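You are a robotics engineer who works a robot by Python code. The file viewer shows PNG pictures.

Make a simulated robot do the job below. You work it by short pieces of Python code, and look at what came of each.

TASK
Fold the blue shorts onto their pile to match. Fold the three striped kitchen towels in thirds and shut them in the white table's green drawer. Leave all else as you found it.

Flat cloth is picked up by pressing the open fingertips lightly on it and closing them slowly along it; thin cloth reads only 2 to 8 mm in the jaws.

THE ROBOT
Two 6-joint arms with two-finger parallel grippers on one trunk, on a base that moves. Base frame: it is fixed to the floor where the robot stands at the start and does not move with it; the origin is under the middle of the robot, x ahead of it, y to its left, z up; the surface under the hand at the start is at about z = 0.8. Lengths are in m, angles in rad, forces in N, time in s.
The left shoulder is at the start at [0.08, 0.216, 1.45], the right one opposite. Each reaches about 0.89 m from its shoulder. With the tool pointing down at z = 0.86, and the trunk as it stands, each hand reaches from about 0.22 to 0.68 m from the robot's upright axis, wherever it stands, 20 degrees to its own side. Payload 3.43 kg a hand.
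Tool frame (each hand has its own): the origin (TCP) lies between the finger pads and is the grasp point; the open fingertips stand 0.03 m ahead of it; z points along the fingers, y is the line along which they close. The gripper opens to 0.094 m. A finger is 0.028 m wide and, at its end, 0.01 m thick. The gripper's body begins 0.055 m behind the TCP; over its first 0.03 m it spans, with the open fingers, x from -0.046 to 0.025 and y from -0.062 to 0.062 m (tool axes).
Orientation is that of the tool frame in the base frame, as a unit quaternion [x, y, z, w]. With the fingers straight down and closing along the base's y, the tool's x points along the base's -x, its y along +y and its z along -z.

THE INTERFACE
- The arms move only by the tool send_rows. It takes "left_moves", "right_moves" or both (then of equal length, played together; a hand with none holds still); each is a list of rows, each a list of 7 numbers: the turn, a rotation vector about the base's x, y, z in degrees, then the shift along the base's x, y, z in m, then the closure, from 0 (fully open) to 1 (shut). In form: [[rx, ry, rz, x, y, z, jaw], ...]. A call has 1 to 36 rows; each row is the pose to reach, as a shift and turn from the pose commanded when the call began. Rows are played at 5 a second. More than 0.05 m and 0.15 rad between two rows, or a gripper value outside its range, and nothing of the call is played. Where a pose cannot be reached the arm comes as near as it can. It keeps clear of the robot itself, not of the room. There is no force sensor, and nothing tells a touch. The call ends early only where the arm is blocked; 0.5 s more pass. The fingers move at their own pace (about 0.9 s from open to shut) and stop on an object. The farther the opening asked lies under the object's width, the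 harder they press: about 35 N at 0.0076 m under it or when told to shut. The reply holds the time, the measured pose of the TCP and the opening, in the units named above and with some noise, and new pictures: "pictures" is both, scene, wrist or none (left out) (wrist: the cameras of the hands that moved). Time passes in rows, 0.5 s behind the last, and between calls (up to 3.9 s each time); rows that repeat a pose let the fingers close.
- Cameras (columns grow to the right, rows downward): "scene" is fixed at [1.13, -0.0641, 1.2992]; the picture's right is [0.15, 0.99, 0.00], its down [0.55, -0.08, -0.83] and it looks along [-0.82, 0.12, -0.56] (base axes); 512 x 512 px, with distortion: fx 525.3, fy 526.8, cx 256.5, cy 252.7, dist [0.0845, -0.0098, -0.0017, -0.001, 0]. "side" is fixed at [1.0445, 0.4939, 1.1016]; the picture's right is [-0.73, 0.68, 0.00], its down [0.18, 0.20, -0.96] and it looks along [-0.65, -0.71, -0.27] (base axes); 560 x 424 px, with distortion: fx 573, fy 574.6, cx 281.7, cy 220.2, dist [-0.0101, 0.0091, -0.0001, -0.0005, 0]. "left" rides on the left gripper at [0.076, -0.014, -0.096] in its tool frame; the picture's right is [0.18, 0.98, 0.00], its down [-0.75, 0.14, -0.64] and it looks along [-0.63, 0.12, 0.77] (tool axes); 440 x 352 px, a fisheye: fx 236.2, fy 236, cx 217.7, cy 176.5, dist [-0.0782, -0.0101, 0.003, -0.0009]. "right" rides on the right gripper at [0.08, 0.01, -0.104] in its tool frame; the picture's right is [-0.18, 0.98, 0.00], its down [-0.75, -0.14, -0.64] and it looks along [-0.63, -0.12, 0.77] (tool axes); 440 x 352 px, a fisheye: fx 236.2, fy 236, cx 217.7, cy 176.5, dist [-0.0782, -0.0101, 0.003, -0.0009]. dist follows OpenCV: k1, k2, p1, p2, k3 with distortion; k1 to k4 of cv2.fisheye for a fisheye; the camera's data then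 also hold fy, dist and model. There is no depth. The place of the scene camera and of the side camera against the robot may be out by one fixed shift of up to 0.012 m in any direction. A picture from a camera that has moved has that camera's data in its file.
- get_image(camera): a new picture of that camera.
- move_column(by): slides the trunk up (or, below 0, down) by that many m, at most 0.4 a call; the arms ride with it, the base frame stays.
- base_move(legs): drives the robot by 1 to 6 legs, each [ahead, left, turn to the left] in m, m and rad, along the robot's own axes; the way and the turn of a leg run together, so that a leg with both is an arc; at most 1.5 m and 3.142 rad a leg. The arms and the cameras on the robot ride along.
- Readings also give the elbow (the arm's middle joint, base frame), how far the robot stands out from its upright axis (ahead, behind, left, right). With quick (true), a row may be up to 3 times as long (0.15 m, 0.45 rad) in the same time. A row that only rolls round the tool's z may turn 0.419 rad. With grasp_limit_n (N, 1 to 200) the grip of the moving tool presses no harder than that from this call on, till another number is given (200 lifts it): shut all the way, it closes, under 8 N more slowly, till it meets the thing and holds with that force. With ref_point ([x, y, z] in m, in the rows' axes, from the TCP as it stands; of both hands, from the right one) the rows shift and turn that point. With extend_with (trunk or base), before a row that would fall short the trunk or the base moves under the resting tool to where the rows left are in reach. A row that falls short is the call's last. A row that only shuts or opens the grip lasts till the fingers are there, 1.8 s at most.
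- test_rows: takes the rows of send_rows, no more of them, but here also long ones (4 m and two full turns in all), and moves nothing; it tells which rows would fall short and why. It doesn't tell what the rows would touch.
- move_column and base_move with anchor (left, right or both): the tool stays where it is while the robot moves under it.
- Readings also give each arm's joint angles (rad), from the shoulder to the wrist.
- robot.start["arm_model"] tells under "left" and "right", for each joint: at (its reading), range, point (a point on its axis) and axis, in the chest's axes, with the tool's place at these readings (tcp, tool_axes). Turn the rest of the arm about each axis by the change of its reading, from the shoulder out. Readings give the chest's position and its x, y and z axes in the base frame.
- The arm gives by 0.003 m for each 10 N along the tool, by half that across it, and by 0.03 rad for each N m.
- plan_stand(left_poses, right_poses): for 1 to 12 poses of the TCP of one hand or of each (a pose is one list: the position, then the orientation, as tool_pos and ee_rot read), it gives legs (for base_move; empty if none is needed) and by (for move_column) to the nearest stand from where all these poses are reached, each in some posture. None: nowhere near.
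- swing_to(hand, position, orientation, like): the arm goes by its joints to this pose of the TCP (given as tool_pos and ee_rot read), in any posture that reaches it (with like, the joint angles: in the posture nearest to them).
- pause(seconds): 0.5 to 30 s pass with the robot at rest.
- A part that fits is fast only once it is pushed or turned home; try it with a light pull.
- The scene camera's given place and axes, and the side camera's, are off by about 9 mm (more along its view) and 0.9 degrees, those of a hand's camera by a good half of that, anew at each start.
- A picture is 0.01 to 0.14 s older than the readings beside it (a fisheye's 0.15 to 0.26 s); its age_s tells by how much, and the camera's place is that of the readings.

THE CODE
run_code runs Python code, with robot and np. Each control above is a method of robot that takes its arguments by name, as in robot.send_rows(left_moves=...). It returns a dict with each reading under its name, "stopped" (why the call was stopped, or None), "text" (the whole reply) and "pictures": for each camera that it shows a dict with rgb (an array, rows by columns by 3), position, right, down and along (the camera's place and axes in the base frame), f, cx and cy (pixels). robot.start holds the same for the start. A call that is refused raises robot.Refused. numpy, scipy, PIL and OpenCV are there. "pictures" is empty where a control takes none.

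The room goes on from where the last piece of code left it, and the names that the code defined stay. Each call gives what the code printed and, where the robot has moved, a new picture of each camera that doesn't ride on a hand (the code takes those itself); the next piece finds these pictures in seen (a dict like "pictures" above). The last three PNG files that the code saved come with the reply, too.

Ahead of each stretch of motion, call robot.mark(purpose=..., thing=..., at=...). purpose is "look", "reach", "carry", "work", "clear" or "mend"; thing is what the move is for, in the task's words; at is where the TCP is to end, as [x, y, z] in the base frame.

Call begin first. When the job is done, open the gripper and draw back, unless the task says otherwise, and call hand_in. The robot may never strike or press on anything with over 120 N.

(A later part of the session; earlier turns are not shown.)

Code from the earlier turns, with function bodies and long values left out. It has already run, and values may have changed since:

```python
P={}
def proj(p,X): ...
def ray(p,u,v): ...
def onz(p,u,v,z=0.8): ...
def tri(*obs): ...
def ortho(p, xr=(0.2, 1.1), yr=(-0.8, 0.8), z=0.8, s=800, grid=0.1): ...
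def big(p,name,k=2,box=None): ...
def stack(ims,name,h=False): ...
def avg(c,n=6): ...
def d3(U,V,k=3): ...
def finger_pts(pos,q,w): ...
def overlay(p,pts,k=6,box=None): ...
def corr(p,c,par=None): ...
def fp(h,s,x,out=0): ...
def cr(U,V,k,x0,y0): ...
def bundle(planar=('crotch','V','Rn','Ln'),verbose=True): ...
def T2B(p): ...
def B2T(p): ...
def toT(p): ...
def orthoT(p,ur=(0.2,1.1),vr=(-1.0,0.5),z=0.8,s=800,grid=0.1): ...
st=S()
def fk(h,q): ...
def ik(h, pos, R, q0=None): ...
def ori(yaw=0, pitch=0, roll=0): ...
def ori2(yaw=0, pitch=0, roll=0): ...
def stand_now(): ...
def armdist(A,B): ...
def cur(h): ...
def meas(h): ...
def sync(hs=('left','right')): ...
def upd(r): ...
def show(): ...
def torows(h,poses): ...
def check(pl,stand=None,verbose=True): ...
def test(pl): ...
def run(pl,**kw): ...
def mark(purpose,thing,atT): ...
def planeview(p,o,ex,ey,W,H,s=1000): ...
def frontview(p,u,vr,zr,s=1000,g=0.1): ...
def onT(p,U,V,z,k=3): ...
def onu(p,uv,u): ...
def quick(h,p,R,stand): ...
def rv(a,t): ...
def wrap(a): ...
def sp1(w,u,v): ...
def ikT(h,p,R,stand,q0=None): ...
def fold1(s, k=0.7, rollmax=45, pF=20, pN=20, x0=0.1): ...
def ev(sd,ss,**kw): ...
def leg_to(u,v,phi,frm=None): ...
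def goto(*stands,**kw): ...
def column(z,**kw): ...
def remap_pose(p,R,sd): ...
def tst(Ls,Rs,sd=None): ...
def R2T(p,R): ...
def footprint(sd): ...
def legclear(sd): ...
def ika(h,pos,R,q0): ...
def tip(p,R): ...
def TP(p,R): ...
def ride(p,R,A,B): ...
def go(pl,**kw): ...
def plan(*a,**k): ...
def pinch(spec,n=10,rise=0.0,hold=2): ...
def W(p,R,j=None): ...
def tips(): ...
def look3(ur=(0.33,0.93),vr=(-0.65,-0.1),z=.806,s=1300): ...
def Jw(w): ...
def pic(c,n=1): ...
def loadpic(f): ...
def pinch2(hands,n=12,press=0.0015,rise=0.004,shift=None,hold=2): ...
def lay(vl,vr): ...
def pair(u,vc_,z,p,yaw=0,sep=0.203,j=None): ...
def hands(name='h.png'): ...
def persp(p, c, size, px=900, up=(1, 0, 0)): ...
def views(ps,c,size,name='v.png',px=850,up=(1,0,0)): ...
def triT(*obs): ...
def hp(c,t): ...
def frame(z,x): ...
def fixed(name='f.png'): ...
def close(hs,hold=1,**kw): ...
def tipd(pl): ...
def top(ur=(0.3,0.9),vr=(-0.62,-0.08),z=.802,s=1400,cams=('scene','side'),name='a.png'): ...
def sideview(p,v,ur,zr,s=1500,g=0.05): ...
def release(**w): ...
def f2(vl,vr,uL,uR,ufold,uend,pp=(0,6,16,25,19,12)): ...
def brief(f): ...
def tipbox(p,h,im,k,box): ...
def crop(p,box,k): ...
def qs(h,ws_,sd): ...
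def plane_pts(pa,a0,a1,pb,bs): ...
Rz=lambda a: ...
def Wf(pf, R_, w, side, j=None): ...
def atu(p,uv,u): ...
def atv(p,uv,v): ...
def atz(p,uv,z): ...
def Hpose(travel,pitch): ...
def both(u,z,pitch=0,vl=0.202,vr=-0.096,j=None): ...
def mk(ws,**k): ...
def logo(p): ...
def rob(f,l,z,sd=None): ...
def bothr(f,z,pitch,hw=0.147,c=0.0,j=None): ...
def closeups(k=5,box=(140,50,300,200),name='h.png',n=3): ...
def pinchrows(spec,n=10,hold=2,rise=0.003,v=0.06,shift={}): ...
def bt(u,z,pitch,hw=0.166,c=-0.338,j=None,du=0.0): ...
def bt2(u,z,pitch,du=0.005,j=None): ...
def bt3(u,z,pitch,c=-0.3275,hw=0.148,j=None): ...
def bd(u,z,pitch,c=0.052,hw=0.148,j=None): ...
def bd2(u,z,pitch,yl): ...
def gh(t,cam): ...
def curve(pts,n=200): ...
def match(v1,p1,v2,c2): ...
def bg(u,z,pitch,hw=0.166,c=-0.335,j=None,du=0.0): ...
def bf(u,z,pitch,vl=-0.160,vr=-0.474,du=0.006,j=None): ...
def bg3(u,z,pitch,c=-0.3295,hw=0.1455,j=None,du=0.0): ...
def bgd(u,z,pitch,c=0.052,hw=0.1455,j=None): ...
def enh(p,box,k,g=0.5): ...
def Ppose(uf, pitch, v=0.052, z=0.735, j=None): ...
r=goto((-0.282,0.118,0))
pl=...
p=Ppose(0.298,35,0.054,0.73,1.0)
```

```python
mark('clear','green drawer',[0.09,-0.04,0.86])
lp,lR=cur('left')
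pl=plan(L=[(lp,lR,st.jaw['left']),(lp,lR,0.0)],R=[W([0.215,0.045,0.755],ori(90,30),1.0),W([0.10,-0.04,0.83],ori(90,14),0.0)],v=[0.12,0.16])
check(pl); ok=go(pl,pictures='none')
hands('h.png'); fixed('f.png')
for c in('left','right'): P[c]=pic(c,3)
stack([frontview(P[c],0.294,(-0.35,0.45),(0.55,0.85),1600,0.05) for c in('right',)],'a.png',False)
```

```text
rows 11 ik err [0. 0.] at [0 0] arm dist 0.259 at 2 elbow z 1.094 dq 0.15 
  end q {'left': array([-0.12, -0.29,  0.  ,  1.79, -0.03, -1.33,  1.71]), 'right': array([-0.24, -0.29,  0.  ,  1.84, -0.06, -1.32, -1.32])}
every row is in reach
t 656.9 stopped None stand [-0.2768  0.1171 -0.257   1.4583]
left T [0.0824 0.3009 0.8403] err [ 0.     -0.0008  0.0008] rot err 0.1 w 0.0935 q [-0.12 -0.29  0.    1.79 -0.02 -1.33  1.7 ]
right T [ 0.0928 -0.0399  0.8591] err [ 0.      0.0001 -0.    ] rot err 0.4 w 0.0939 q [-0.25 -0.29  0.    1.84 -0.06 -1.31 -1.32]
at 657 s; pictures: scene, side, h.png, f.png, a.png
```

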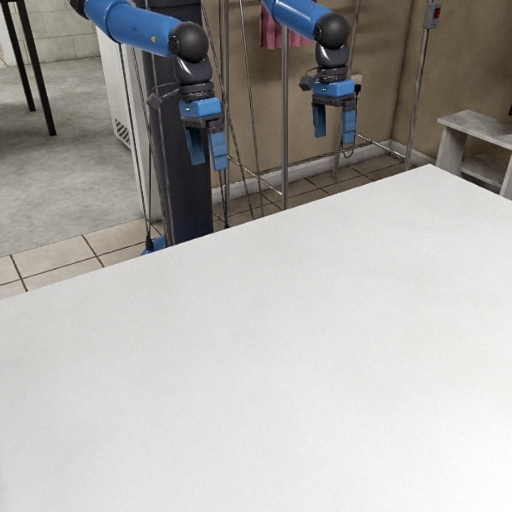

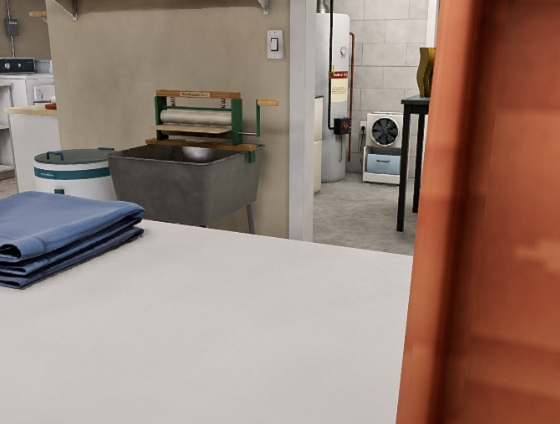

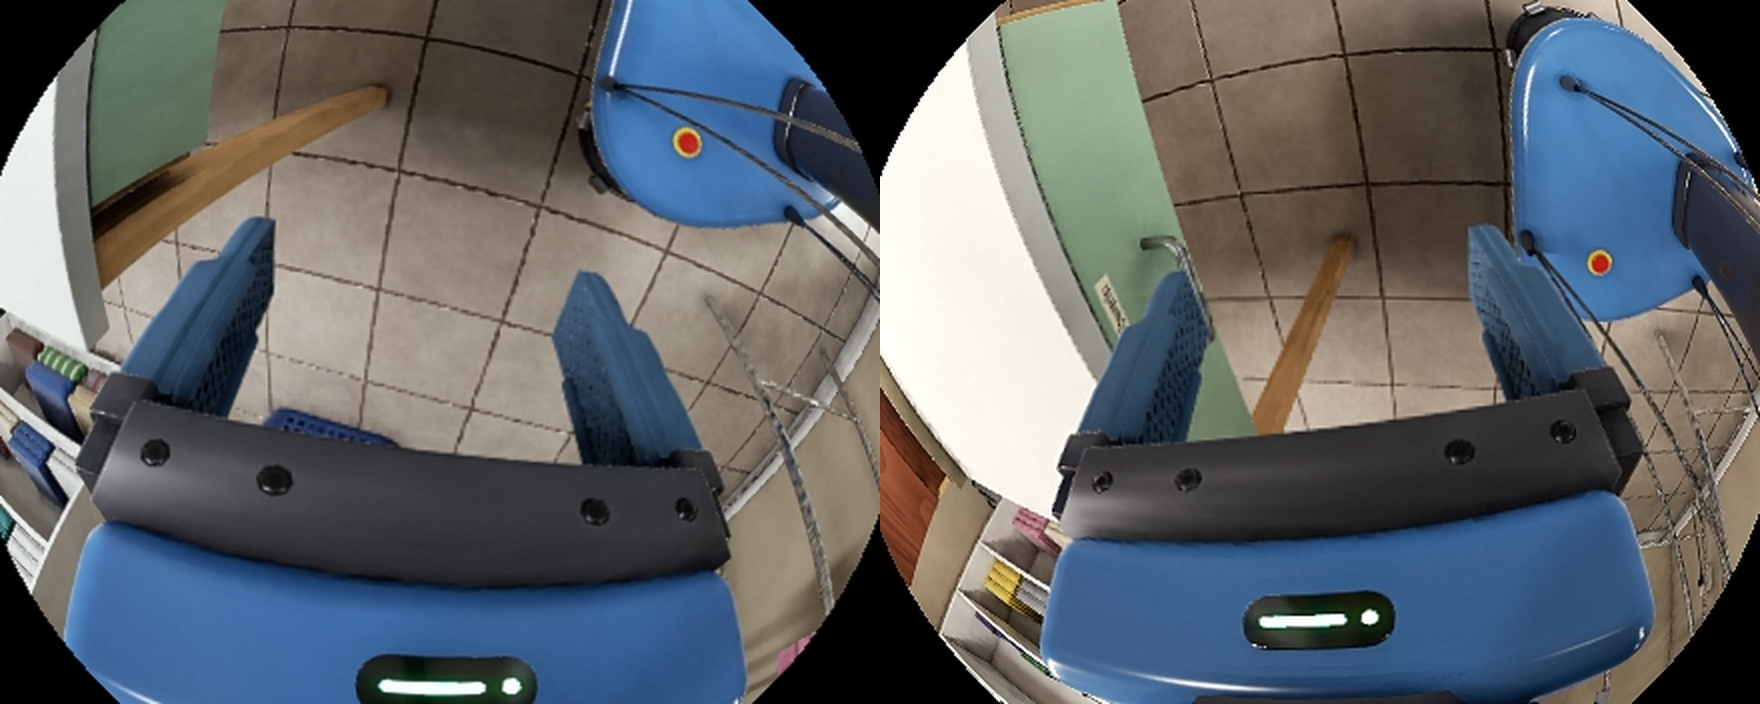

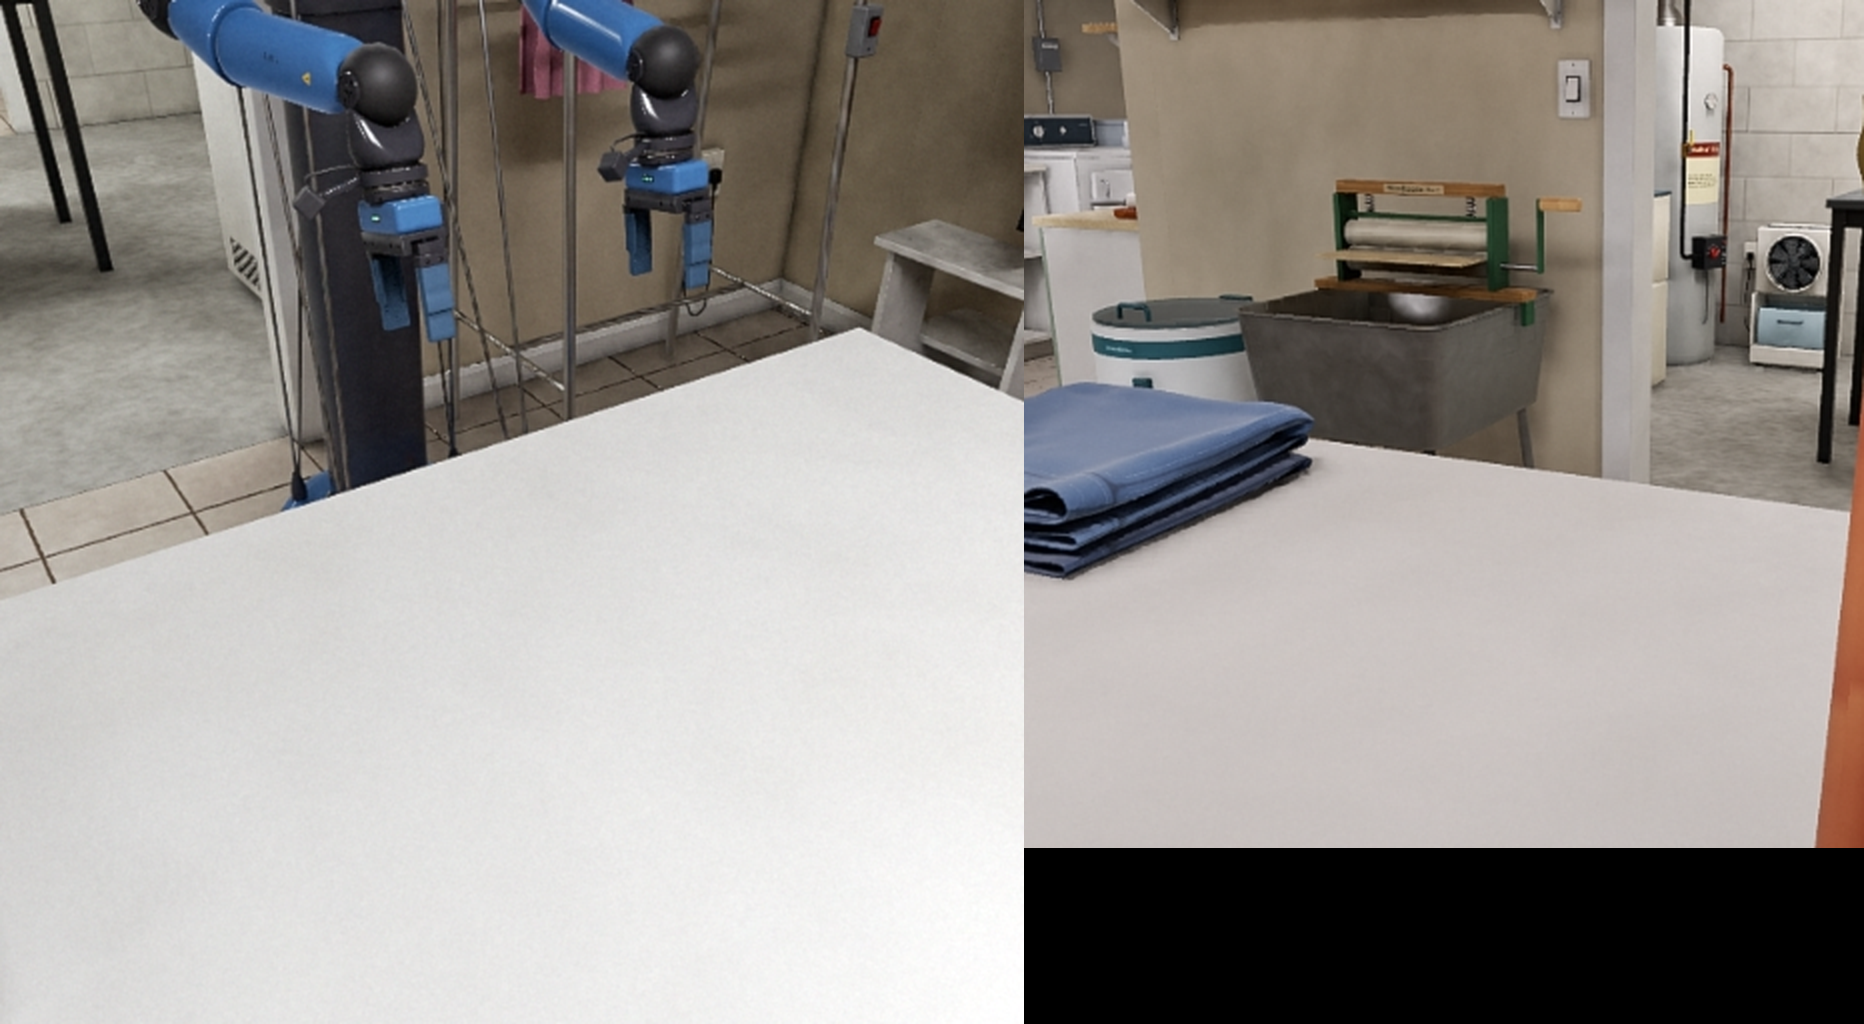

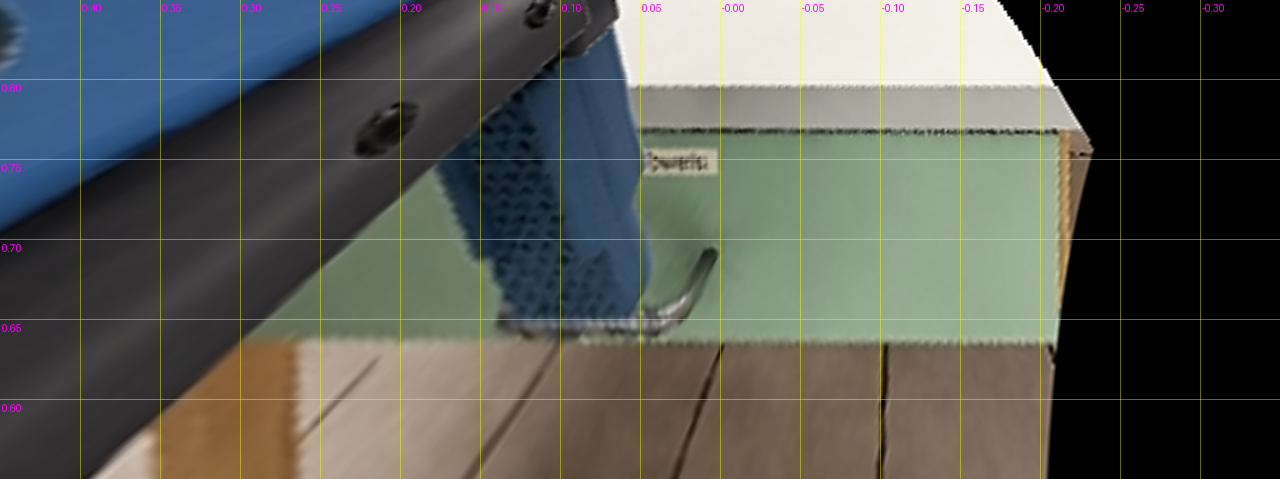

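Request:
hand_in()

```text
Handed in.
```

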